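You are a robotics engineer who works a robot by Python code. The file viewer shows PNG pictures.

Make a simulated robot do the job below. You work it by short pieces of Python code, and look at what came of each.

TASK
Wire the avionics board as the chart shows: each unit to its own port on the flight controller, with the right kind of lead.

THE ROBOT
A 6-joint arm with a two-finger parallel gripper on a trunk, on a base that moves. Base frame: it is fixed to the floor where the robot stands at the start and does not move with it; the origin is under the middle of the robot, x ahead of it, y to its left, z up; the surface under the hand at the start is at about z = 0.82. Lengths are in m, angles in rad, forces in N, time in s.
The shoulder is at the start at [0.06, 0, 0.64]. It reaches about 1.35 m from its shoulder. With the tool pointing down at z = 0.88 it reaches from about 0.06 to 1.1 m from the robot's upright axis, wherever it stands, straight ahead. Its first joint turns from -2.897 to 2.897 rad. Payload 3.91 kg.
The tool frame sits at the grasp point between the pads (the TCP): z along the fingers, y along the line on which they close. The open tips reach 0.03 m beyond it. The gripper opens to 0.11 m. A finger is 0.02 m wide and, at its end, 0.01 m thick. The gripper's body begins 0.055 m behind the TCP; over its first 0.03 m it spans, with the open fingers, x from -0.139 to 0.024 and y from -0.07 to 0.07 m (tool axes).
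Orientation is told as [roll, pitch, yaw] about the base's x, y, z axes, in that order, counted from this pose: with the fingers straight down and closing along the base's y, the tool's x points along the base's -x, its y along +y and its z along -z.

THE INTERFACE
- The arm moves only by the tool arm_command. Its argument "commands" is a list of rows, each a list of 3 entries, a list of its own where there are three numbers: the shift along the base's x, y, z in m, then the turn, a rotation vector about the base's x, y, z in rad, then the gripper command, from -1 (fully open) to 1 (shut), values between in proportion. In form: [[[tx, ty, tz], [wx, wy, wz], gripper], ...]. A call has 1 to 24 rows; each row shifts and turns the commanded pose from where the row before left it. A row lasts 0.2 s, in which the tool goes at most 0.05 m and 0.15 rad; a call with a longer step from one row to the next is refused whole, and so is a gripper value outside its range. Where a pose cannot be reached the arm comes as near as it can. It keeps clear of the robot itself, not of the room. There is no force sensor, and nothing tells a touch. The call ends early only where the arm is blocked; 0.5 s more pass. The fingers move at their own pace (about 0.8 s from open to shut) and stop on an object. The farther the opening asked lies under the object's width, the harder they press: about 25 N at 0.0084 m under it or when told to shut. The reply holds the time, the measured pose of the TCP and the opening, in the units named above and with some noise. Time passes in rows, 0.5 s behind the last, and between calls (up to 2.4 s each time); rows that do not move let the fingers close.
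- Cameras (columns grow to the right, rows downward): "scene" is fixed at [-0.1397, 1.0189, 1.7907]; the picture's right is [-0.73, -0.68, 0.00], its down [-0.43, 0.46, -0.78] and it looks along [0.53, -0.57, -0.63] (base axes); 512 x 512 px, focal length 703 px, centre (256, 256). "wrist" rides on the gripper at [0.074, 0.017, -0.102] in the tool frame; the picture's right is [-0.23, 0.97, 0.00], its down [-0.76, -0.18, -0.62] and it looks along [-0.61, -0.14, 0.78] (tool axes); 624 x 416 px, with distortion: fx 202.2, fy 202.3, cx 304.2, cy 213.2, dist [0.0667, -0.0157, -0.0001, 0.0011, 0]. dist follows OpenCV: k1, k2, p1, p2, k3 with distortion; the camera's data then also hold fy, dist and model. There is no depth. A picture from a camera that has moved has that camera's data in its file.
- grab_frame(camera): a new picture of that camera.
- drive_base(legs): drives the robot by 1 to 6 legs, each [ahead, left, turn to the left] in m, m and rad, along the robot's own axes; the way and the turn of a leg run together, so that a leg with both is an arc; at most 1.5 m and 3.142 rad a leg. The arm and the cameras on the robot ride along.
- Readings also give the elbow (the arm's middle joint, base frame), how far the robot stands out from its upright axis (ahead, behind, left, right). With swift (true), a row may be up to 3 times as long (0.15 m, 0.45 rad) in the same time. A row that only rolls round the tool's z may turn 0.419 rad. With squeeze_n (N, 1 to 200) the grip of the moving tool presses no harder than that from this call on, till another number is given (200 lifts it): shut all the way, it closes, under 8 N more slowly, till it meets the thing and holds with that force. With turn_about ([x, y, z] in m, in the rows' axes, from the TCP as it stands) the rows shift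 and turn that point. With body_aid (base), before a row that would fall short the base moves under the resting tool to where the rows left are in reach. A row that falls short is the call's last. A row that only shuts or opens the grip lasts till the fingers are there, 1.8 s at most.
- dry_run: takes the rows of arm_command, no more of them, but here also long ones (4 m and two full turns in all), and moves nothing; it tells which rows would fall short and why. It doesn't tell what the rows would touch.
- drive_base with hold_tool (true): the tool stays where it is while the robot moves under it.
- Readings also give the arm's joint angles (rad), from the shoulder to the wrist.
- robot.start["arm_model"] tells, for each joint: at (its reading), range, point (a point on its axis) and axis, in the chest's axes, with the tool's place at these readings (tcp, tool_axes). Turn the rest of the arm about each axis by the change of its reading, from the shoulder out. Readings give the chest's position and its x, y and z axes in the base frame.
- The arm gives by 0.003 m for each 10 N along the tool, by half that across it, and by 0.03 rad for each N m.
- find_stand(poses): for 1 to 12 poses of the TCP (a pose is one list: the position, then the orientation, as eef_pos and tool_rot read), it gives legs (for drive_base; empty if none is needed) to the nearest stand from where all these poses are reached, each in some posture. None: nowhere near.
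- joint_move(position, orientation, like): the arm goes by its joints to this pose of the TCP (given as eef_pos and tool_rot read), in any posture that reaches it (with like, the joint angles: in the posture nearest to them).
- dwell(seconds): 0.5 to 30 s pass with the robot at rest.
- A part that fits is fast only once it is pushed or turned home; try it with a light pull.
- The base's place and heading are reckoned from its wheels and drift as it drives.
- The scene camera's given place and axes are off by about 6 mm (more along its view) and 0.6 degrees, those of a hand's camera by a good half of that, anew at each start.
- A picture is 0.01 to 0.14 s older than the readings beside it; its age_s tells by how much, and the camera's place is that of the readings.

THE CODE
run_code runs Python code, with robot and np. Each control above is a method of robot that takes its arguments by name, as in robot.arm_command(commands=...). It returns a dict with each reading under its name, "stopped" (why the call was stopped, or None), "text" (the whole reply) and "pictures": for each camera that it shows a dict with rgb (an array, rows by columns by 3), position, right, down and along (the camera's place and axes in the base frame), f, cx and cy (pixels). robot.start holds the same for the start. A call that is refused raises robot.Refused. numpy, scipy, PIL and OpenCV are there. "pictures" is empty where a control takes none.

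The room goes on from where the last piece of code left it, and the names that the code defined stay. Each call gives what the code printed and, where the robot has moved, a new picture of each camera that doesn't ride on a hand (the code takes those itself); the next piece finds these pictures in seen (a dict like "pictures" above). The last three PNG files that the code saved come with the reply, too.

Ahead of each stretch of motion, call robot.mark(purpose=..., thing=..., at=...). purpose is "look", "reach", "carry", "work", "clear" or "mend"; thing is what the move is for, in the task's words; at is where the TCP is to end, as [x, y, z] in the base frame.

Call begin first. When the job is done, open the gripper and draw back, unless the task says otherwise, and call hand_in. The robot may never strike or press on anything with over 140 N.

Request:
begin()

```text
The code runs in /workdir/runs/start0.
clock: 0.0
eef_pos: [0.557, -0.146, 1.1715]
tool_rot: [0.0, 0.001, 0.0]
finger_gap: 0.1099
joint angles: [0.284, -0.103, 0.0, 1.492, 0.0, 1.751, -0.284]
elbow: [0.0457, 0.0005, 1.2316]
robot x, y, heading: [-0.0012, -0.0018, -0.001]
stands out: [0.698, 0.305, 0.305, 0.305]
chest position: [0.0616, -0.0005, 0.6392]
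chest axes: [[1.0, 0.0, -0.0024], [0.0, 1.0, 0.0004], [0.0024, -0.0004, 1.0]]
at 0 s; pictures: scene
```

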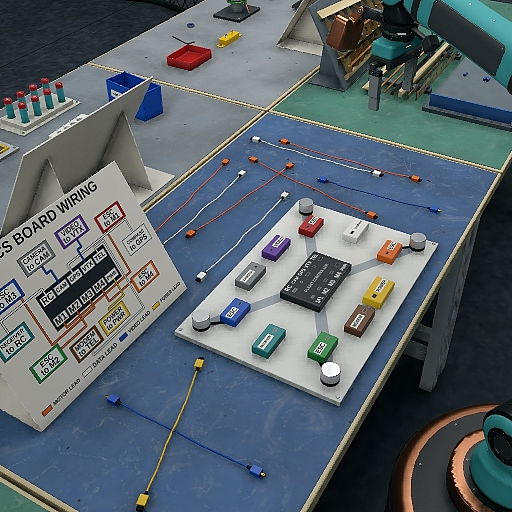

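```python
from PIL import Image
import cv2
print(robot.start.keys())
for k,v in robot.start.items():
    if k not in('pictures','text'): print(k,v)
r=robot.grab_frame(camera='wrist')
print(r['text'])
p=r['pictures']['wrist']; print({k:v for k,v in p.items() if k!='rgb'})
Image.fromarray(p['rgb']).resize((1248,832),Image.LANCZOS).save('w0.png')
r=robot.grab_frame(camera='scene')
s=r['pictures']['scene']; print({k:v for k,v in s.items() if k!='rgb'})
Image.fromarray(s['rgb']).resize((1536,1536),Image.LANCZOS).save('s0.png')
```

```text
dict_keys(['stopped', 'text', 'clock', 'eef_pos', 'tool_rot', 'finger_gap', 'joint angles', 'elbow', 'robot x, y, heading', 'stands out', 'chest position', 'chest axes', 'pictures', 'arm_model'])
stopped None
clock 0.0
eef_pos [0.557, -0.146, 1.1715]
tool_rot [0.0, 0.001, 0.0]
finger_gap 0.1099
joint angles [0.284, -0.103, 0.0, 1.492, 0.0, 1.751, -0.284]
elbow [0.0457, 0.0005, 1.2316]
robot x, y, heading [-0.0012, -0.0018, -0.001]
stands out [0.698, 0.305, 0.305, 0.305]
chest position [0.0616, -0.0005, 0.6392]
chest axes [[1.0, 0.0, -0.0024], [0.0, 1.0, 0.0004], [0.0024, -0.0004, 1.0]]
arm_model {'at': [0.28431, -0.10332, 0.0, 1.49313, 0.00035, 1.75057, -0.28414], 'range': [[-2.86234, 2.86234], [-1.46608, 2.05949], [0.0, 0.0], [0.03491, 2.56563], [-2.86234, 2.86234], [-2.00713, 2.00713], [-3.00197, 3.00197]], 'point': [[-0.0012, 0.0002, -0.1493], [-0.0015, 0.0003, 0.0007], [-0.0196, 0.0055, 0.1775], [-0.0175, 0.0048, 0.595], [0.1396, -0.0412, 0.6725], [0.4908, -0.1438, 0.7404], [0.491, -0.1438, 0.6704]], 'axis': [[0.0024, -0.0004, -1.0], [0.2805, 0.9599, 0.0003], [0.0, 0.0, 0.0], [0.2805, 0.9599, 0.0003], [0.9437, -0.2758, 0.1825], [0.2804, 0.9599, 0.0006], [0.0038, -0.0005, -1.0]], 'slides': [False, False, False, False, False, False, False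], 'tcp': [0.4915, -0.1439, 0.5354], 'tool_axes': [[-1.0, 0.0001, -0.0038], [0.0001, 1.0, -0.0005], [0.0038, -0.0005, -1.0]]}
taken
{'position': array([ 0.4841, -0.1279,  1.2744]), 'right': array([ 2.265e-01,  9.740e-01, -7.000e-04]), 'down': array([ 0.762 , -0.1768,  0.623 ]), 'along': array([ 0.6066, -0.1417, -0.7823]), 'f': 202.2, 'cx': 304.2, 'cy': 213.2, 'fy': 202.3, 'dist': array([ 0.0667, -0.0157, -0.0001,  0.0011,  0.    ]), 'model': 'radial', 'age_s': 0.024}
{'position': array([-0.1397,  1.0189,  1.7907]), 'right': array([-0.7339, -0.6793,  0.    ]), 'down': array([-0.4258,  0.46  , -0.7791]), 'along': array([ 0.5293, -0.5718, -0.6269]), 'f': 703.4, 'cx': 256.0, 'cy': 256.0, 'age_s': 0.068}
at 0 s; pictures: w0.png, s0.png
```

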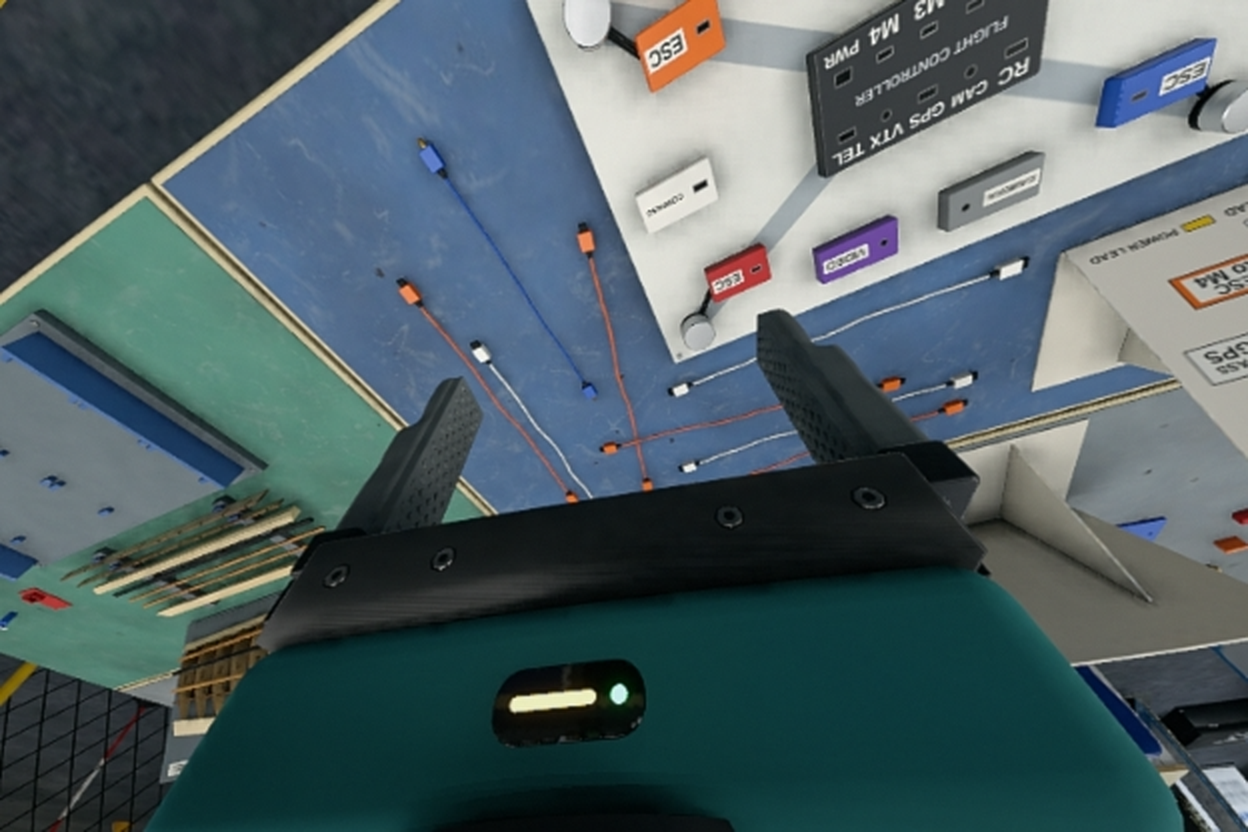

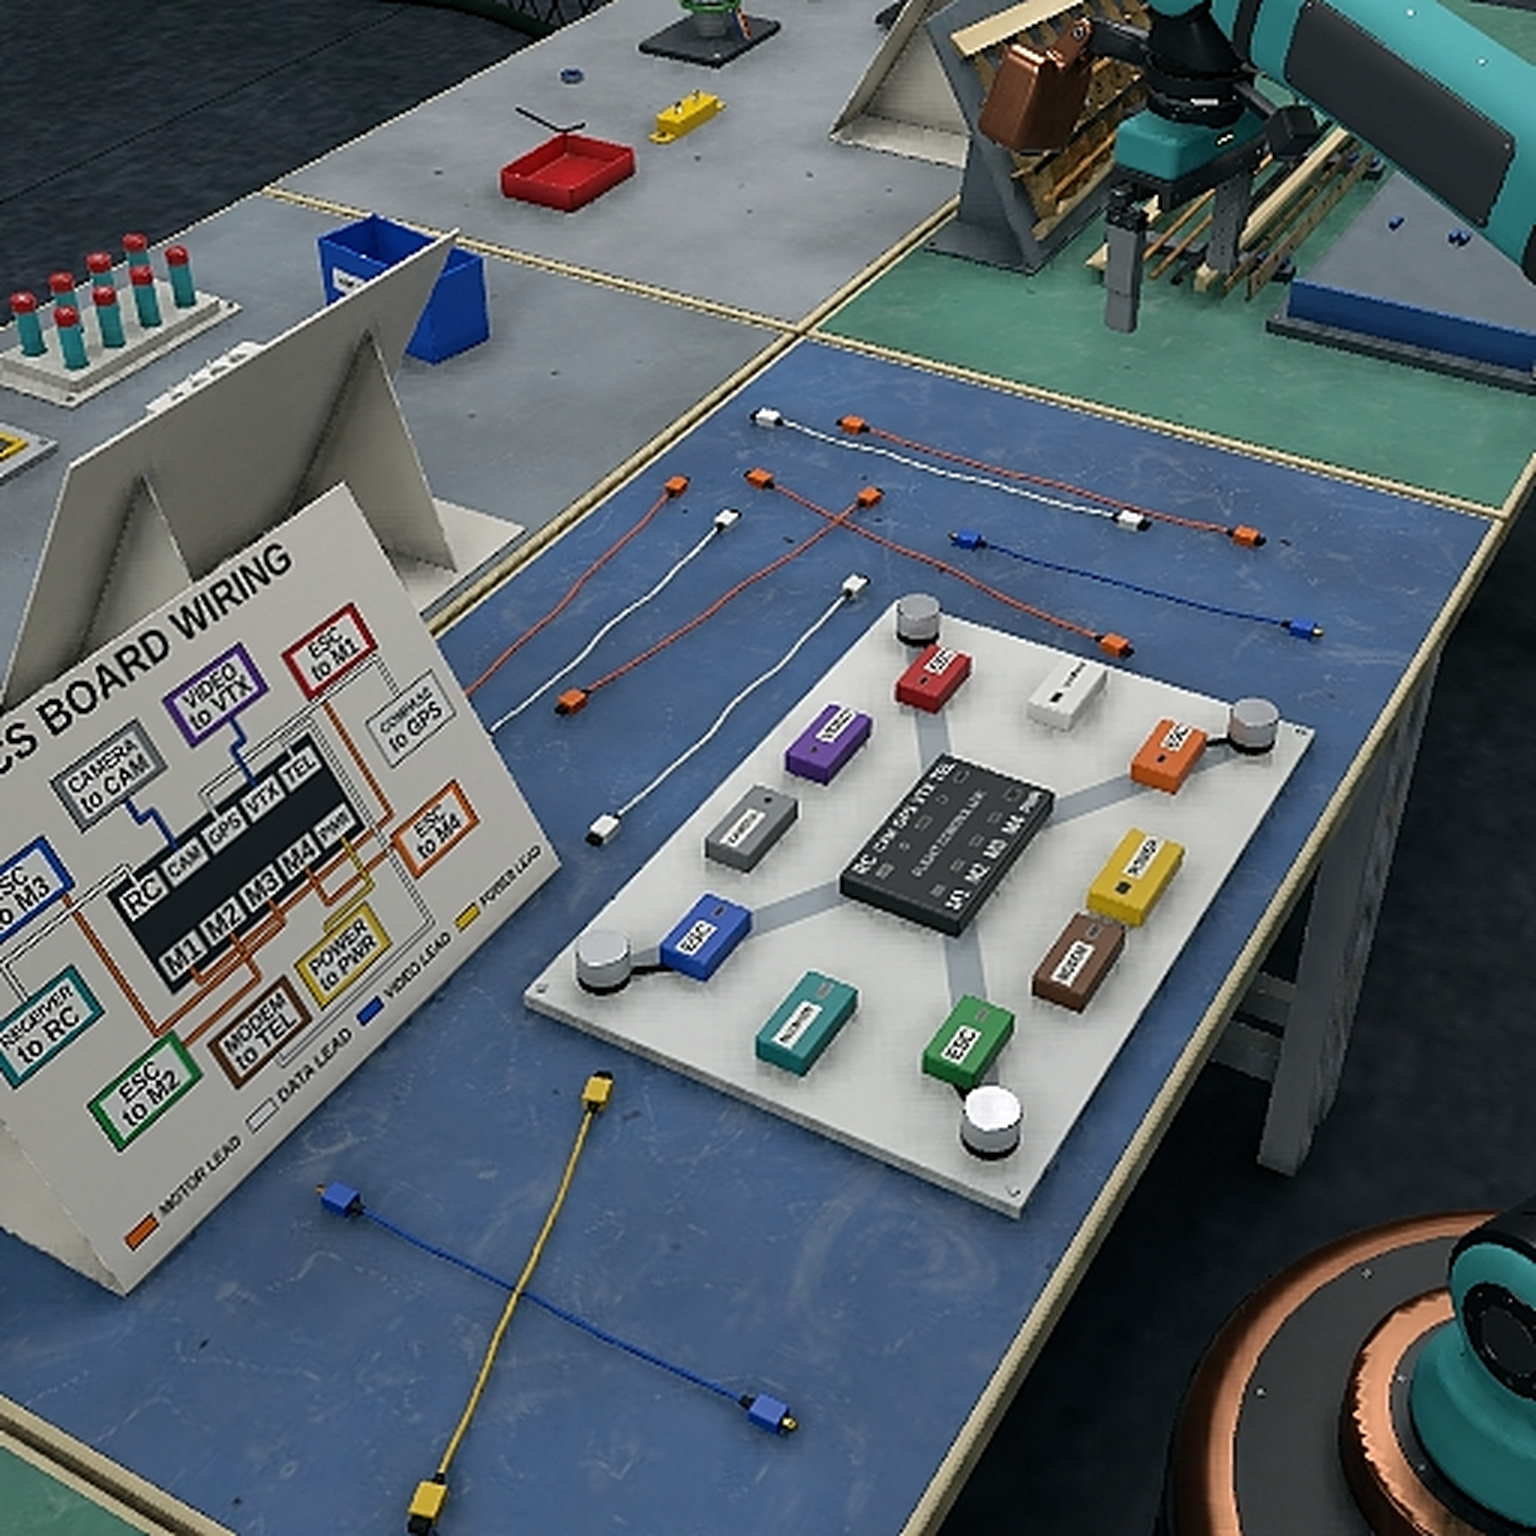

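```python
import pickle, os, time
from scipy.spatial.transform import Rotation as Rot
np.set_printoptions(precision=4,suppress=True,linewidth=160)
R0=np.diag([-1.,1,-1])
def toolR(rpy): return Rot.from_euler('xyz',rpy).as_matrix()@R0
def rpy_of(R): return Rot.from_matrix(R@R0.T).as_euler('xyz')
def grab(cam,n=4):
    ims=[];ps=[]
    for i in range(n):
        r=robot.grab_frame(camera=cam); p=r['pictures'][cam]
        ims.append(p['rgb'].astype(np.float32)); ps.append(p)
    q=dict(ps[-1]); q['rgb']=np.mean(ims,0)
    for k in('position','right','down','along'): q[k]=np.mean([p[k] for p in ps],0)
    q['spread']=np.std([p['position'] for p in ps],0)
    q['noise']=np.std(ims,0).mean()
    return q,r
t=time.time()
S0,r=grab('scene',8); print(time.time()-t, r.keys(), S0['noise'])
W0,r=grab('wrist',8); print(time.time()-t, W0['spread'],W0['noise'])
print({k:v for k,v in r.items() if k!='pictures'})
def u8(a): return np.clip(a,0,255).astype(np.uint8)
def crop(p,x0,y0,x1,y1,s,name=None,gain=1):
    a=p['rgb'] if isinstance(p,dict) else p
    im=cv2.resize(a[y0:y1,x0:x1].astype(np.float32),None,fx=s,fy=s,interpolation=cv2.INTER_CUBIC)
    im=u8(im*gain)
    if name: Image.fromarray(im).save(name)
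    return im
crop(S0,0,150,200,440,5,'a.png');crop(S0,170,180,450,420,5,'b.png');crop(W0,180,0,624,260,3,'c.png');
```

```text
2.4247751235961914 dict_keys(['stopped', 'text', 'taken', 'pictures']) 0.68928987
5.343623876571655 [0. 0. 0.] 2.4724157
{'stopped': None, 'text': 'taken', 'taken': ''}
at 0 s; pictures: a.png, b.png, c.png
```

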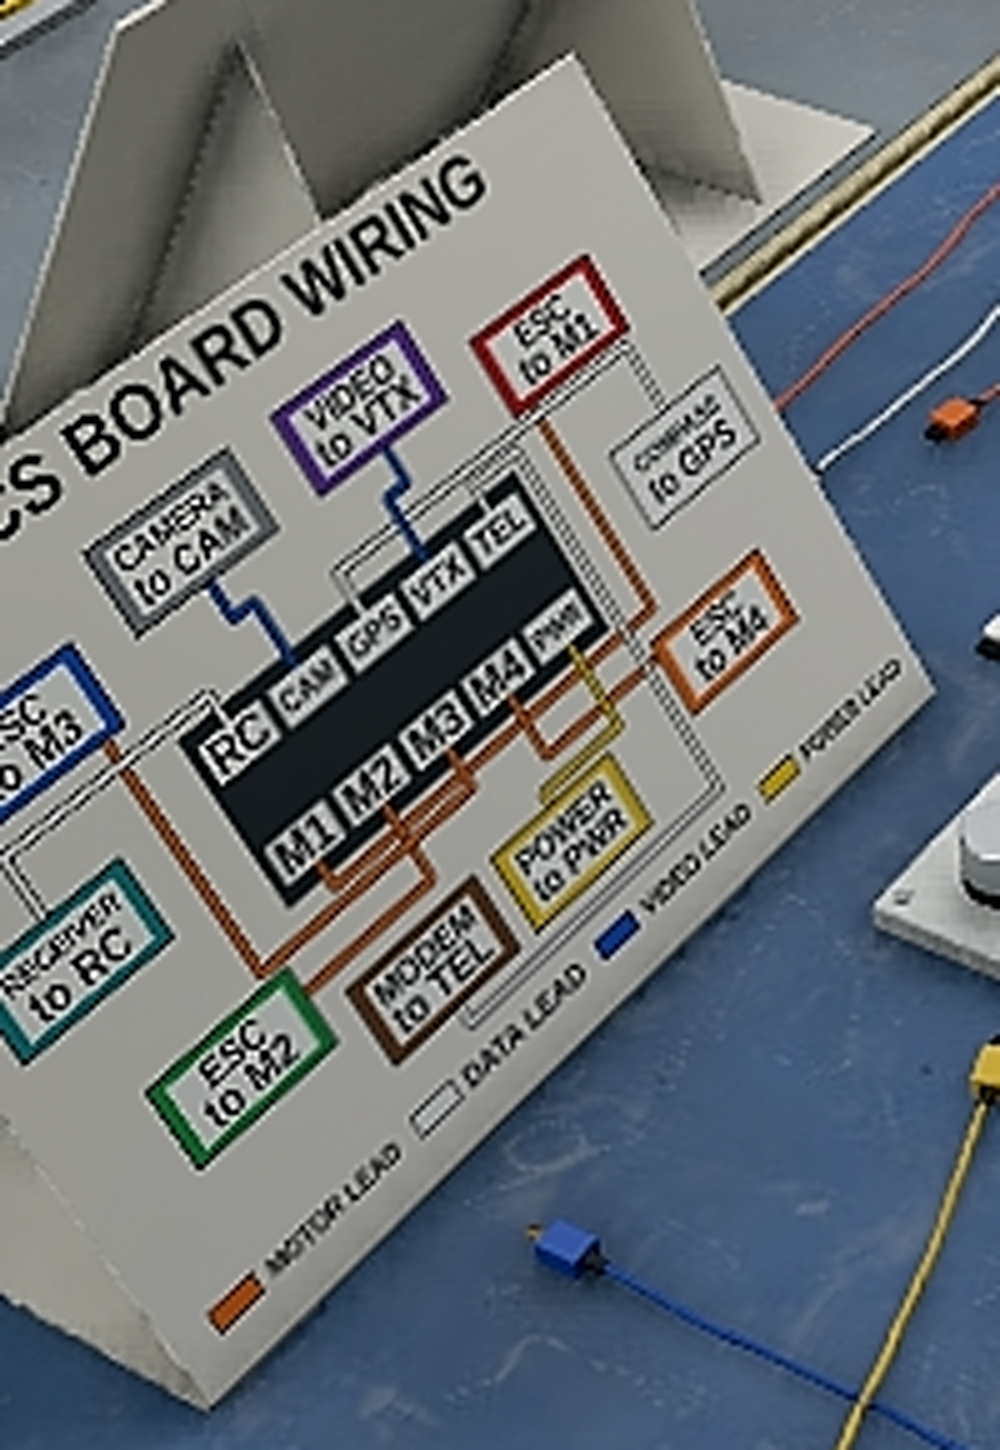

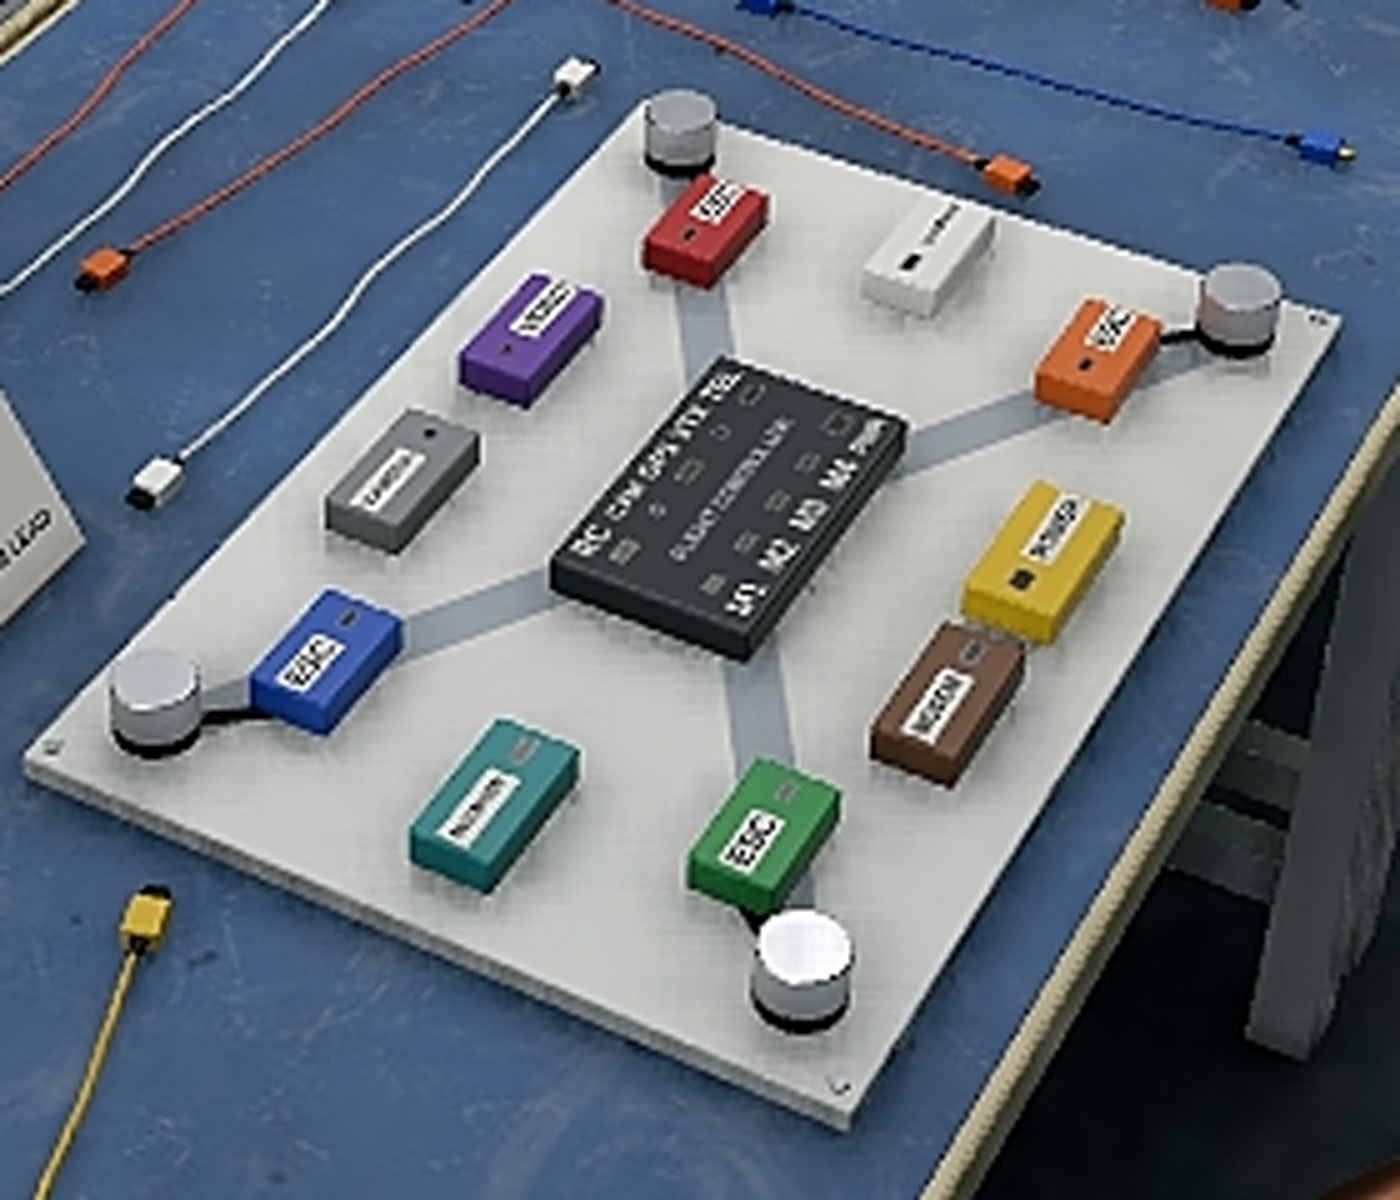

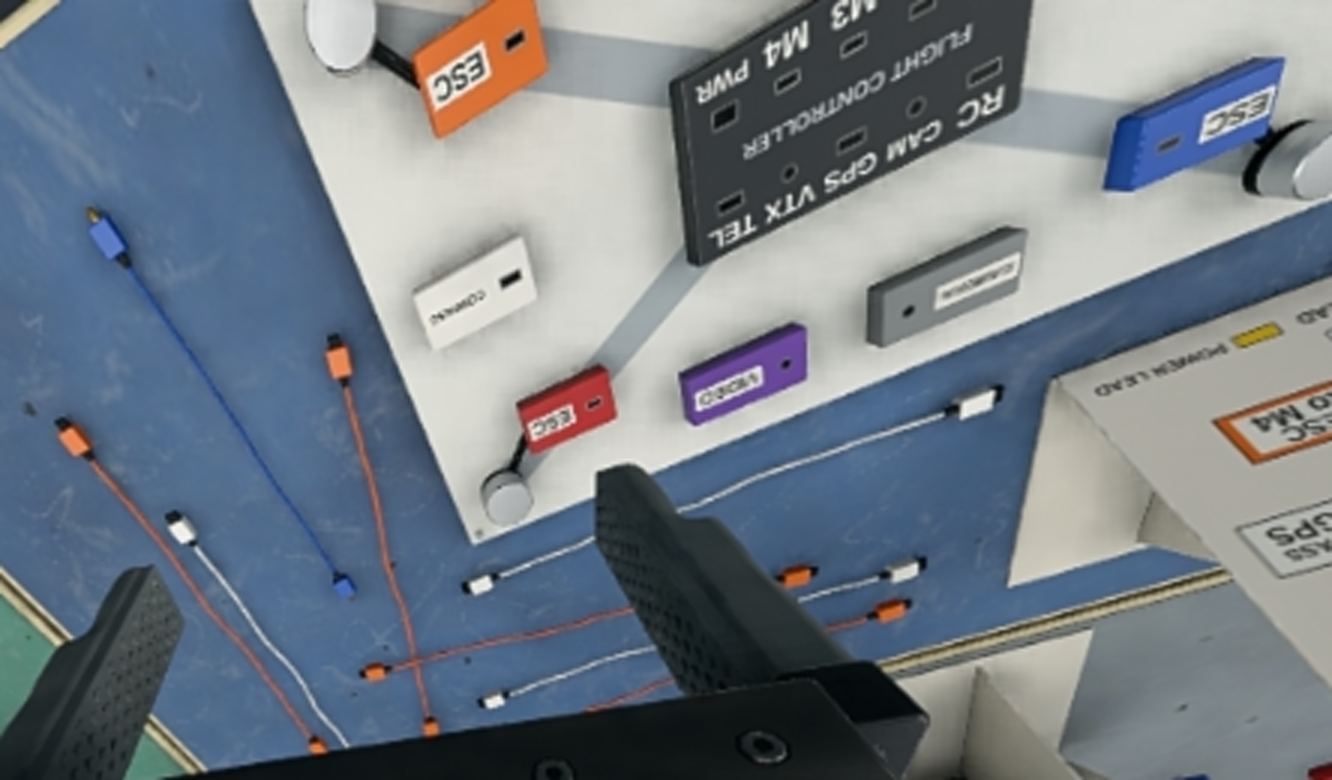

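```python
def camR(p):
    M=np.stack([p['right'],p['down'],p['along']],1); U,_,Vt=np.linalg.svd(M); return U@Vt
def proj(p,X):
    X=np.asarray(X,float); c=(X-p['position'])@camR(p)
    x=c[...,0]/c[...,2]; y=c[...,1]/c[...,2]
    if 'dist' in p:
        k1,k2,p1,p2,k3=p['dist']; r2=x*x+y*y; d=1+k1*r2+k2*r2*r2
        x,y=x*d+2*p1*x*y+p2*(r2+2*x*x), y*d+p1*(r2+2*y*y)+2*p2*x*y
    return np.stack([x*p['f']+p['cx']-PO,y*p.get('fy',p['f'])+p['cy']-PO],-1)
PO=0.0
def ray(p,uv):
    uv=np.asarray(uv,float); xd=(uv[...,0]+PO-p['cx'])/p['f']; yd=(uv[...,1]+PO-p['cy'])/p.get('fy',p['f'])
    x,y=xd.copy(),yd.copy()
    if 'dist' in p:
        k1,k2,p1,p2,k3=p['dist']
        for i in range(30):
            r2=x*x+y*y; d=1+k1*r2+k2*r2*r2
            x,y=(xd-2*p1*x*y-p2*(r2+2*x*x))/d,(yd-p1*(r2+2*y*y)-2*p2*x*y)/d
    v=np.stack([x,y,np.ones_like(x)],-1)@camR(p).T
    return v/np.linalg.norm(v,axis=-1,keepdims=True)
def onz(p,uv,z):
    v=ray(p,uv); t=(z-p['position'][2])/v[...,2]; return p['position']+v*t[...,None]
def tri(obs):
    A=np.zeros((3,3));b=np.zeros(3)
    for p,uv in obs:
        v=ray(p,uv); M=np.eye(3)-np.outer(v,v); A+=M;b+=M@p['position']
    X=np.linalg.solve(A,b); return X,[np.round(proj(p,X)-uv,1) for p,uv in obs]
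def sb(x,y): return np.array([170+(x+.5)/5-.5,180+(y+.5)/5-.5])
def wc(x,y): return np.array([180+(x+.5)/3-.5,(y+.5)/3-.5])
pairs={'orangeESC':(sb(1085,364),wc(514,40)),'compass':(sb(911,261),wc(511,279)),'redESC':(sb(690,234),wc(594,404)),'video':(sb(507,349),wc(786,364)),'camera':(sb(430,433),wc(909,311)),'blueESC':(sb(347,618),wc(1169,144)),
'RC':(sb(624,550),wc(985,71)),'CAM':(sb(657,511),wc(917,106)),'GPS':(sb(689,471),wc(851,140)),'VTX':(sb(721,432),wc(790,173)),'TEL':(sb(752,393),wc(731,203)),'PWR':(sb(839,424),wc(724,115)),'M4':(sb(808,461),wc(788,81)),'M3':(sb(777,500),wc(853,44)),
'corner':(sb(645,100),wc(474,543)),'wplug':(sb(157,478),wc(975,403)),'oplug':(sb(1008,172),wc(339,361)),'bplug':(sb(1320,148),wc(107,238)),'oplug2':(sb(103,267),wc(797,576))}
for k,(a,b) in pairs.items(): print(k,*tri([(S0,a),(W0,b)]))
def ortho(p,x0,x1,y0,y1,z,res,name=None,grid=None):
    xs=np.arange(x1,x0,-res); ys=np.arange(y1,y0,-res)
    X,Y=np.meshgrid(xs,ys,indexing='ij'); P=np.stack([X,Y,np.full_like(X,z)],-1)
    uv=proj(p,P).astype(np.float32); c=(P-p['position'])@camR(p)
    bad=(c[...,2]<=0.01)|(np.hypot(c[...,0],c[...,1])>1.95*c[...,2]); uv[bad]=-10
    im=u8(cv2.remap(p['rgb'].astype(np.float32),uv[...,0],uv[...,1],cv2.INTER_CUBIC))
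    if grid:
        im=im.copy()
        for x in np.arange(np.ceil(x0/grid)*grid,x1,grid):
            r_=int(round((x1-x)/res)); cv2.line(im,(0,r_),(8,r_),(255,255,0),1); cv2.putText(im,'%.3f'%x,(10,r_+4),0,0.4,(255,255,0),1)
            for y in np.arange(np.ceil(y0/grid)*grid,y1,grid): cv2.drawMarker(im,(int(round((y1-y)/res)),r_),(0,255,0),0,5,1)
        for y in np.arange(np.ceil(y0/grid)*grid,y1,grid):
            c_=int(round((y1-y)/res)); cv2.putText(im,'%.3f'%y,(c_-18,14),0,0.4,(255,255,0),1)
    if name: Image.fromarray(im).save(name)
    return im
ortho(S0,0.25,1.1,-0.6,0.85,0.825,0.001,'a.png',0.1); ortho(W0,0.25,1.1,-0.6,0.85,0.825,0.001,'b.png',0.1);
```

```text
orangeESC [ 0.4644 -0.0518  0.8384] [array([0.1, 0. ]), array([0. , 0.1])]
compass [ 0.5653 -0.0608  0.8381] [array([-0.1, -0. ]), array([-0. , -0.1])]
redESC [ 0.6533 -0.0108  0.8364] [array([-0.2, -0.1]), array([-0.1, -0.2])]
video [0.6577 0.1096 0.8369] [array([-0.1, -0.1]), array([-0.1, -0.2])]
camera [0.6432 0.175  0.8372] [array([-0.2, -0.2]), array([-0.1, -0.3])]
blueESC [0.5888 0.2823 0.837 ] [array([-0.2, -0.1]), array([-0.1, -0.3])]
RC [0.5334 0.177  0.838 ] [array([-0.2, -0.1]), array([-0.1, -0.3])]
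CAM [0.5396 0.1487 0.8375] [array([-0.2, -0.1]), array([-0.1, -0.4])]
GPS [0.5461 0.1198 0.8374] [array([-0.1, -0.1]), array([-0.1, -0.2])]
VTX [0.5525 0.0912 0.8378] [array([-0.3, -0.1]), array([-0.1, -0.4])]
TEL [0.5586 0.0622 0.8383] [array([-0.1, -0.1]), array([-0.1, -0.2])]
PWR [0.5186 0.0531 0.8379] [array([-0.2, -0.1]), array([-0.1, -0.3])]
M4 [0.5128 0.0822 0.8387] [array([-0.2, -0.1]), array([-0.1, -0.4])]
M3 [0.5066 0.1105 0.8385] [array([-0.1, -0.1]), array([-0.1, -0.2])]
corner [ 0.7559 -0.1032  0.8159] [array([0.2, 0.1]), array([0.1, 0.2])]
wplug [0.7286 0.2547 0.812 ] [array([-0., -0.]), array([-0., -0.])]
oplug [ 0.5917 -0.1781  0.8131] [array([0.2, 0.1]), array([0.2, 0.2])]
bplug [ 0.4935 -0.3007  0.8111] [array([ 0.6, -0. ]), array([0.8, 0.7])]
oplug2 [0.8574 0.166  0.8105] [array([0., 0.]), array([0., 0.])]
at 0 s; pictures: a.png, b.png
```

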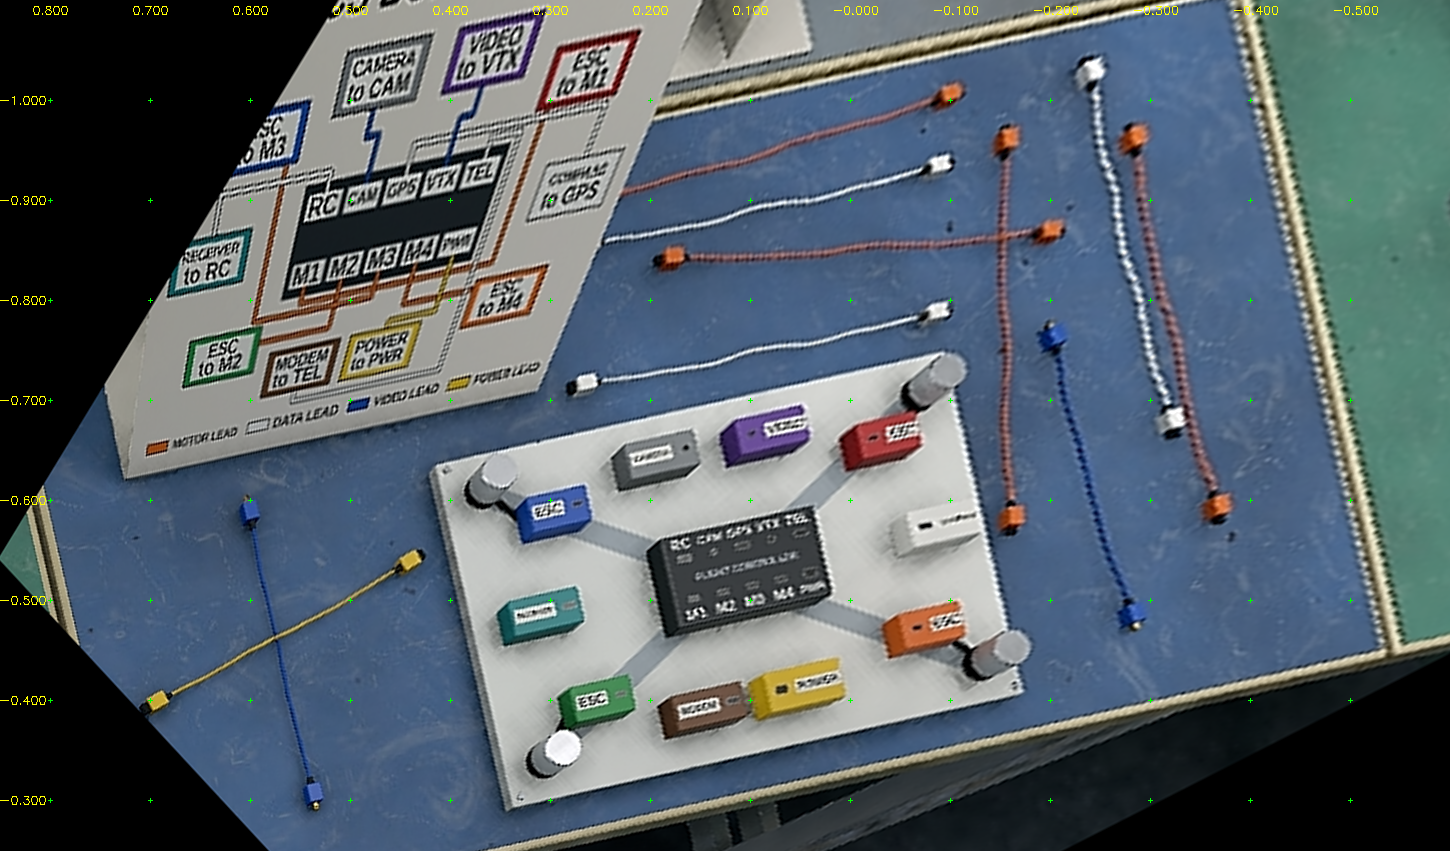

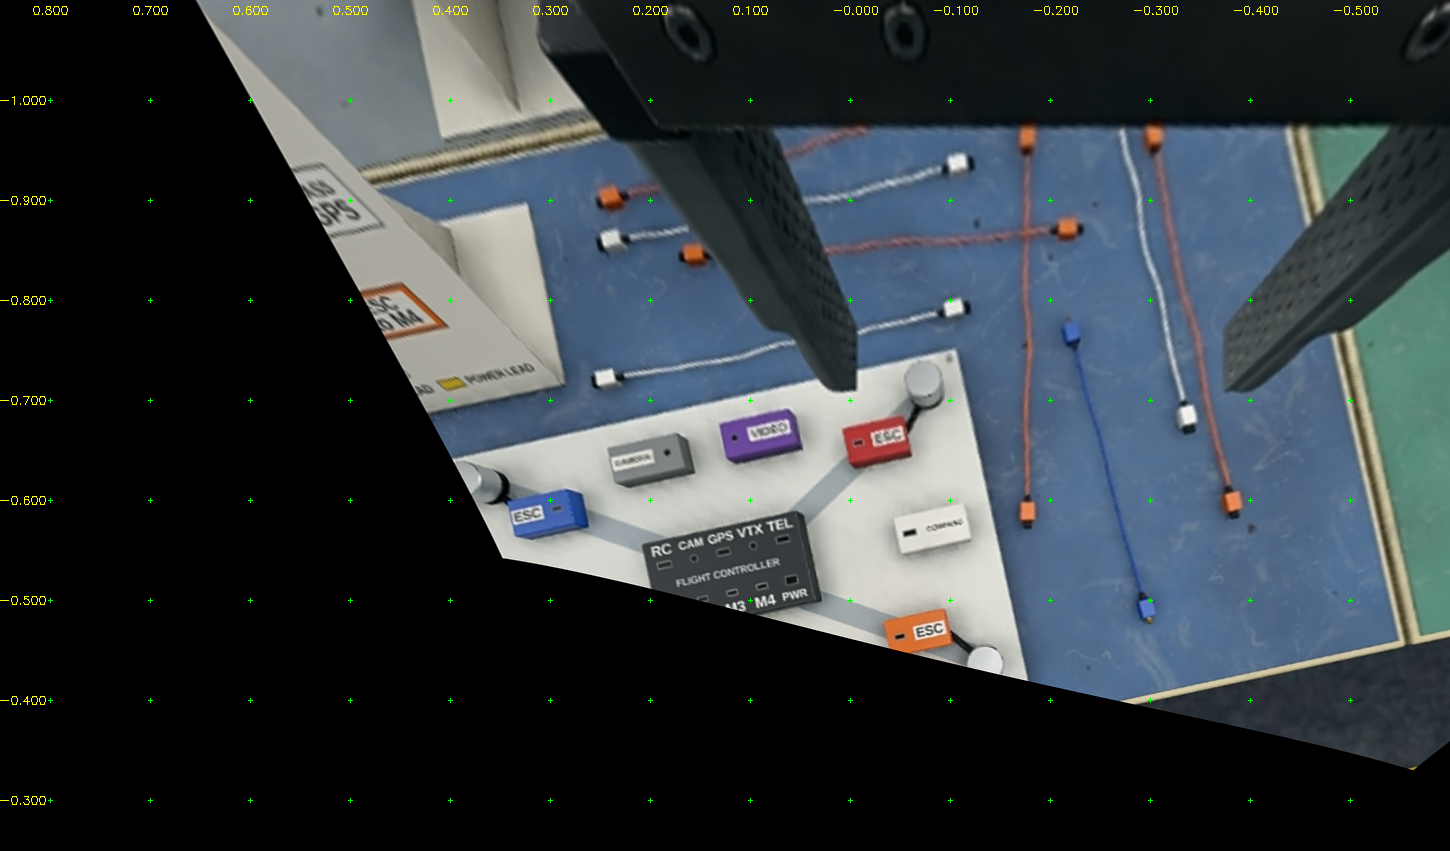

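```python
tcp0=np.array(robot.start['eef_pos']);Rt0=toolR(robot.start['tool_rot'])
im=crop(S0,310,0,460,125,10).copy()
def dr(im,p,P,x0,y0,s,col=(255,0,0),txt=None):
    uv=(proj(p,P)-[x0,y0]+.5)*s-.5
    cv2.drawMarker(im,(int(round(uv[0])),int(round(uv[1]))),col,0,9,1)
    if txt: cv2.putText(im,txt,(int(uv[0])+4,int(uv[1])-4),0,0.45,col,1)
for nm,q in {'tcp':[0,0,0],'tipL':[0,.055,.03],'tipR':[0,-.055,.03],'cam':[.074,.017,-.102],'b1':[-.139,0,-.055],'b2':[-.139,0,-.085],'c1':[.024,.07,-.055],'c2':[-.024,.07,-.055],'c3':[.024,-.07,-.055],'wr':[0,0,-.205],'fl':[0,0,-.135]}.items():
    dr(im,S0,tcp0+Rt0@q,310,0,10,(255,255,0),nm)
Image.fromarray(im).save('a.png')
crop(W0,130,130,500,300,4,'b.png',1.8);
```

```text
at 0 s; pictures: a.png, b.png
```

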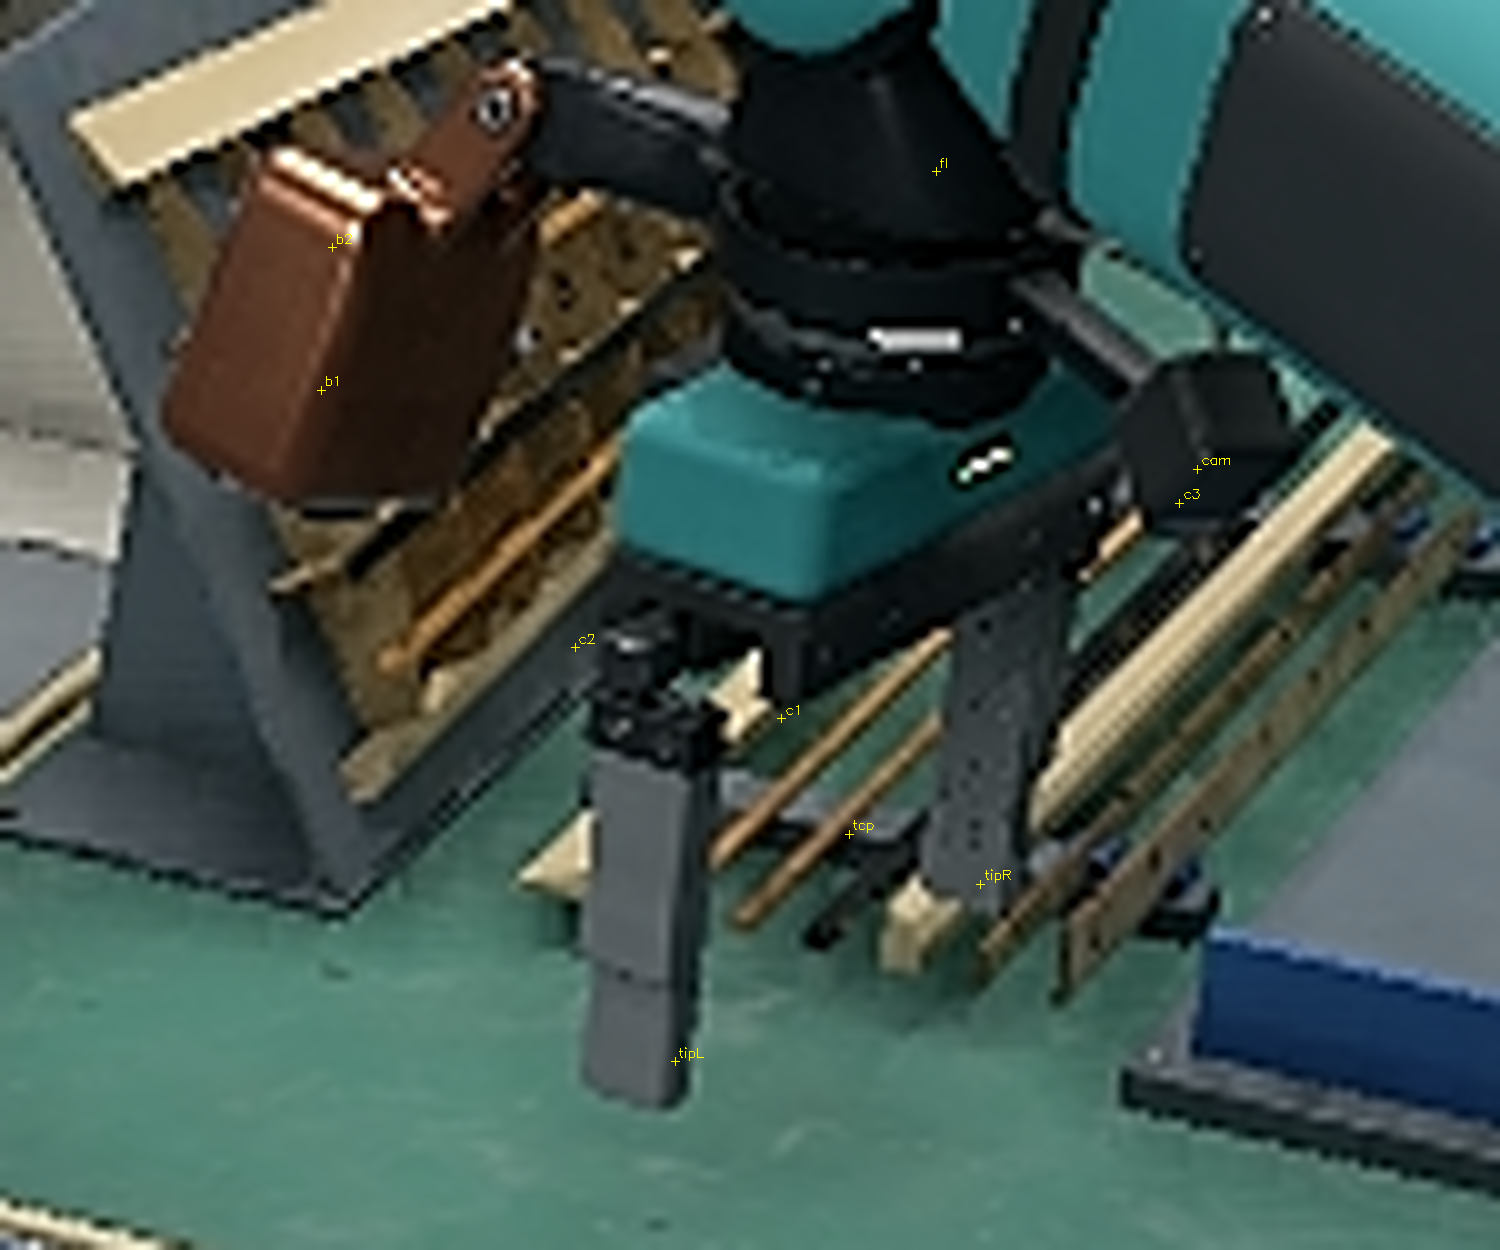

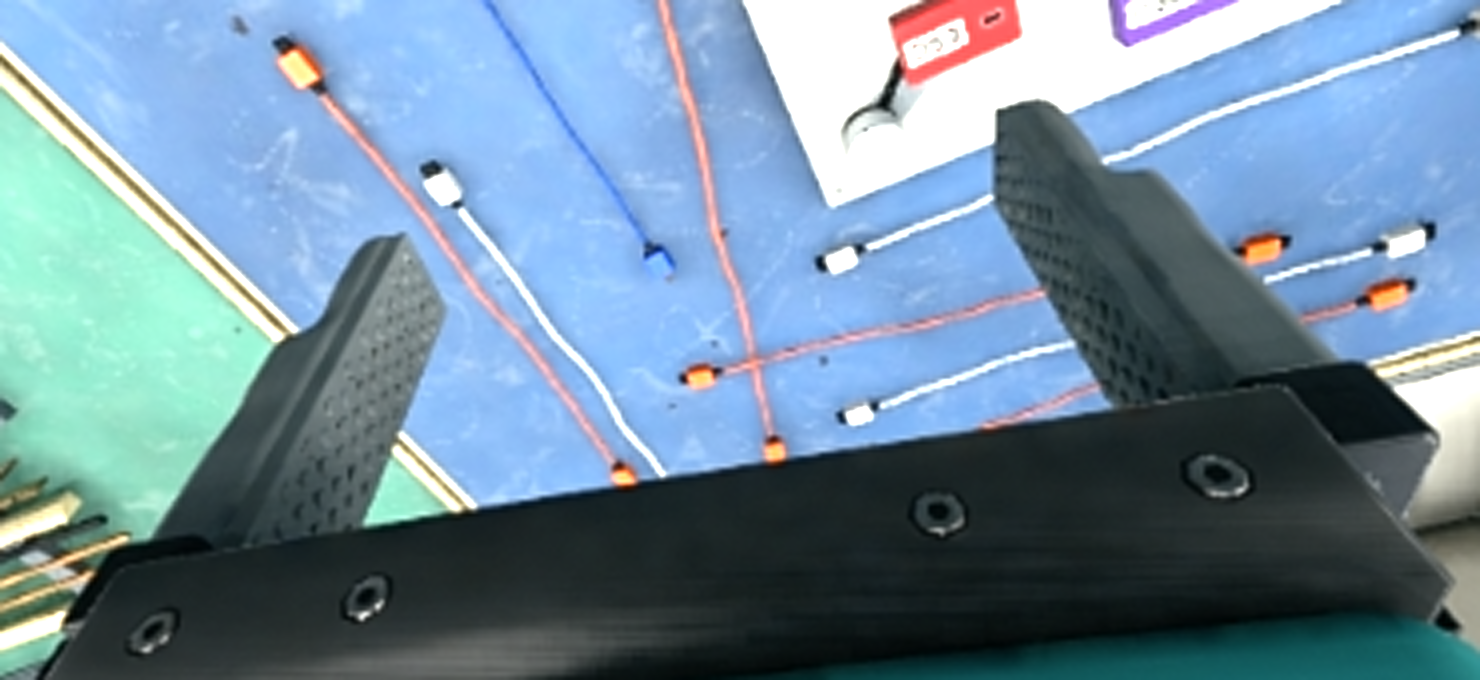

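```python
from scipy.optimize import least_squares
AM=robot.start['arm_model']; CP=np.array(robot.start['chest position']); CA=np.array(robot.start['chest axes']).T
U_,_,V_=np.linalg.svd(CA); CA=U_@V_
JI=[0,1,3,4,5,6]; Q0=np.array(AM['at'])[JI]; QR=np.array(AM['range'])[JI]
JP=np.array(AM['point'])[JI]; JA=np.array(AM['axis'])[JI]; JA/=np.linalg.norm(JA,axis=1)[:,None]
TA=np.array(AM['tool_axes']).T; U_,_,V_=np.linalg.svd(TA); TA=U_@V_
def rv(v): return cv2.Rodrigues(np.asarray(v,float))[0]
def lg(R): return Rot.from_matrix(R).as_rotvec()
def fk(q,full=False):
    R=np.eye(3);t=np.zeros(3);pts=[];ax=[]
    for i in range(6):
        pts.append(CP+CA@(R@JP[i]+t)); ax.append(CA@R@JA[i])
        Ri=rv(JA[i]*(q[i]-Q0[i])); t=R@(JP[i]-Ri@JP[i])+t; R=R@Ri
    p=CP+CA@(R@np.array(AM['tcp'])+t); Rr=CA@R@TA
    return (p,Rr,np.array(pts),np.array(ax)) if full else (p,Rr)
def ik(p,R,q):
    q=np.array(q,float)
    for it in range(60):
        pp,Rr,pts,ax=fk(q,True); e=np.r_[p-pp,lg(R@Rr.T)*.3]
        if np.linalg.norm(e)<1e-5: break
        J=np.r_[np.cross(ax,pp-pts).T,ax.T*.3]
        dq=np.linalg.solve(J.T@J+1e-5*np.eye(6),J.T@e); m=np.abs(dq).max()
        q+=dq*min(1,.3/m)
    return q,np.linalg.norm(e)
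def margin(q): return np.min(np.minimum(q-QR[:,0],QR[:,1]-q))
print(fk(Q0))
D=np.pi/180
def Rz(a): return rv([0,0,a])
def Ry(a): return rv([0,a,0])
def ori(yaw,pitch):  # pitch>0: bracket side down, pitch<0: camera side down (deg)
    return Rz(yaw*D)@Ry(pitch*D)@R0
ST=dict(p=np.array(robot.start['eef_pos']),R=toolR([0,0,0]),g=-1.0,q=Q0.copy(),last=robot.start)
LOG=[]
def gcmd(gap): return float(np.clip(1-2*gap/0.11,-1,1))
def plan(wps,vmax=0.045,wmax=0.135,ease=True,p0=None,R_0=None,g0=None,about=(0,0,0)):
    # wps: list of (p,R,g); returns list of poses, corners rounded
    a=np.array(about,float)
    P=[ST['p'] if p0 is None else p0];Rs=[ST['R'] if R_0 is None else R_0];G=[ST['g'] if g0 is None else g0]
    for p,R,g in wps: P.append(np.array(p,float));Rs.append(R);G.append(G[-1] if g is None else g)
    C=[p+R@a for p,R in zip(P,Rs)]
    cost=[max(np.linalg.norm(C[i+1]-C[i])/vmax,np.linalg.norm(P[i+1]-P[i])/vmax,np.linalg.norm(lg(Rs[i+1]@Rs[i].T))/wmax,1e-6) for i in range(len(P)-1)]
    cum=np.r_[0,np.cumsum(cost)];T=cum[-1]
    n=int(np.ceil(T+(1.0 if ease and T>1.5 else 0)))
    if ease and n>=3:
        w=np.ones(n);w[0]=w[-1]=.5
    else: w=np.ones(n)
    s=np.cumsum(w)/w.sum()*T; out=[]
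    for x in s:
        i=min(np.searchsorted(cum,x-1e-9)-1,len(cost)-1); i=max(i,0); f=(x-cum[i])/cost[i]
        R=rv(f*lg(Rs[i+1]@Rs[i].T))@Rs[i]
        out.append((C[i]+f*(C[i+1]-C[i])-R@a,R,G[i]+f*(G[i+1]-G[i])))
    return out
def rows_of(poses):
    p,R=ST['p'],ST['R'];rows=[]
    for pp,RR,g in poses:
        rows.append([[float(x) for x in pp-p],[float(x) for x in lg(RR@R.T)],float(np.clip(g,-1,1))]);p,R=pp,RR
    return rows
def check(poses,q=None,verbose=True):
    q=(ST['q'] if q is None else q).copy();mm=9;mj=0;me=0;m5=9
    for p,R,g in poses:
        q2,e=ik(p,R,q);mj=max(mj,np.abs(q2-q).max());q=q2;mm=min(mm,margin(q));me=max(me,e);m5=min(m5,abs(q[4]))
    if verbose: print('rows',len(poses),'limit margin %.2f maxstep %.2f err %.4f min|q5| %.2f'%(mm,mj,me,m5),'q',q.round(2))
    return q,mm,mj,me
def run(poses,**kw):
    for i in range(0,len(poses),24):
        ch=poses[i:i+24]; r=robot.arm_command(commands=rows_of(ch),**kw)
        ST['p'],ST['R'],ST['g']=ch[-1][0].copy(),ch[-1][1].copy(),ch[-1][2]
        ST['q']=np.array(r['joint angles'])[JI];ST['last']=r
        LOG.append((ST['p'].copy(),ST['R'].copy(),{k:v for k,v in r.items() if k!='pictures'}))
        dp=np.array(r['eef_pos'])-ST['p'];dr_=lg(toolR(r['tool_rot'])@ST['R'].T)
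        print('t',r['clock'],'pos',r['eef_pos'],'dp mm',(dp*1000).round(1),'dr deg',(dr_/D).round(2),'gap',r['finger_gap'],'stopped',r['stopped'])
        if r['stopped'] or np.linalg.norm(dp)>0.01: print(r['text']); raise RuntimeError('stopped')
    return r
CAMT=np.array([.074,.017,-.102])
BY=12.3; BO=np.array([0.526,0.115,0]); eu=Rz(BY*D)[:,0]; ev=Rz(BY*D)[:,1]; ez=np.array([0,0,1.])
def B(u,v,z): return BO+u*eu+v*ev+z*ez
RA=ori(BY,22); pA=B(0.03,-0.10,1.06)-RA@CAMT
print(pA); ps=plan([(pA,RA,None)]); check(ps)
print(robot.dry_run(commands=rows_of(ps))['text'])
for c in [(-.139,0,-.055),(0,.06,.03),(0,0,-.205)]: print(pA+RA@c)
```

```text
(array([ 0.5544, -0.1446,  1.1734]), array([[-1.    ,  0.0001,  0.0014],
       [ 0.0001,  1.    , -0.0001],
       [-0.0014, -0.0001, -1.    ]]))
[0.6099 0.0136 0.9377]
rows 8 limit margin 0.26 maxstep 0.05 err 0.0000 min|q5| 1.68 q [-0.05  0.07  1.77 -0.06  1.68 -0.16]
every row is in reach
[0.756  0.0454 0.9366]
[0.5862 0.0698 0.9099]
[0.685  0.0299 1.1278]
at 0 s; pictures: scene
```

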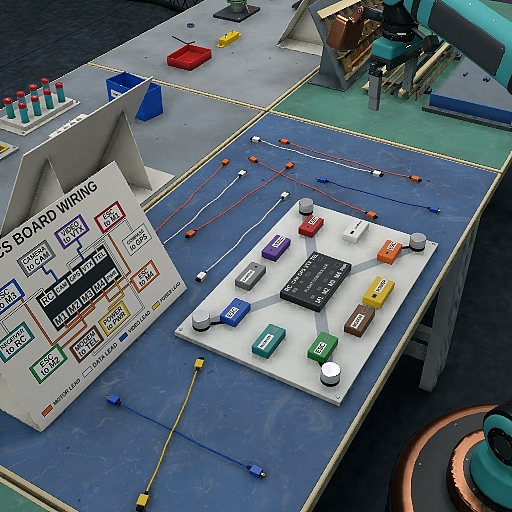

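```python
VIEWS={'W0':W0}; SC={'S0':S0}
W0['cmd']=(ST['p'].copy(),ST['R'].copy()); W0['read']=(tcp0,Rt0); S0['cmd']=W0['cmd']
def shot(name,n=6,scene=False):
    w,_=grab('wrist',n); w['cmd']=(ST['p'].copy(),ST['R'].copy()); r=ST['last']; w['read']=(np.array(r['eef_pos']),toolR(r['tool_rot'])); w['gap']=r['finger_gap']; w['q']=ST['q'].copy()
    VIEWS[name]=w
    if scene:
        s,_=grab('scene',2); s['cmd']=w['cmd']; SC[name]=s
    return w
robot.mark(purpose='look',thing='ports on the flight controller and units',at=pA.tolist())
r=run(plan([(pA,RA,gcmd(0.034))]))
print(r['pictures'].keys())
w=shot('A',8,True)
for k in('W0','A'):
    w=VIEWS[k]
    for m in('cmd','read'):
        p,R=w[m]; print(k,m,R.T@(w['position']-p),lg(R.T@camR(w))/D)
crop(w,0,0,624,416,2.5,'a.png');crop(SC['A'],190,60,400,270,7,'b.png');
```

```text
t 2.9 pos [0.6105, 0.0158, 0.9377] dp mm [ 0.6  2.2 -0. ] dr deg [ 0.05  0.25 -0.2 ] gap 0.0339 stopped None
dict_keys([])
W0 cmd [ 0.0729  0.0181 -0.1029] [-27.3642 -34.5316  98.7042]
W0 read [ 0.073   0.0181 -0.1028] [-27.415  -34.5726  98.6957]
A cmd [ 0.0731  0.0189 -0.1028] [-27.2156 -34.3688  98.9246]
A read [ 0.0745  0.017  -0.1021] [-27.3315 -34.6311  98.6918]
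at 3 s; pictures: scene, a.png, b.png
```

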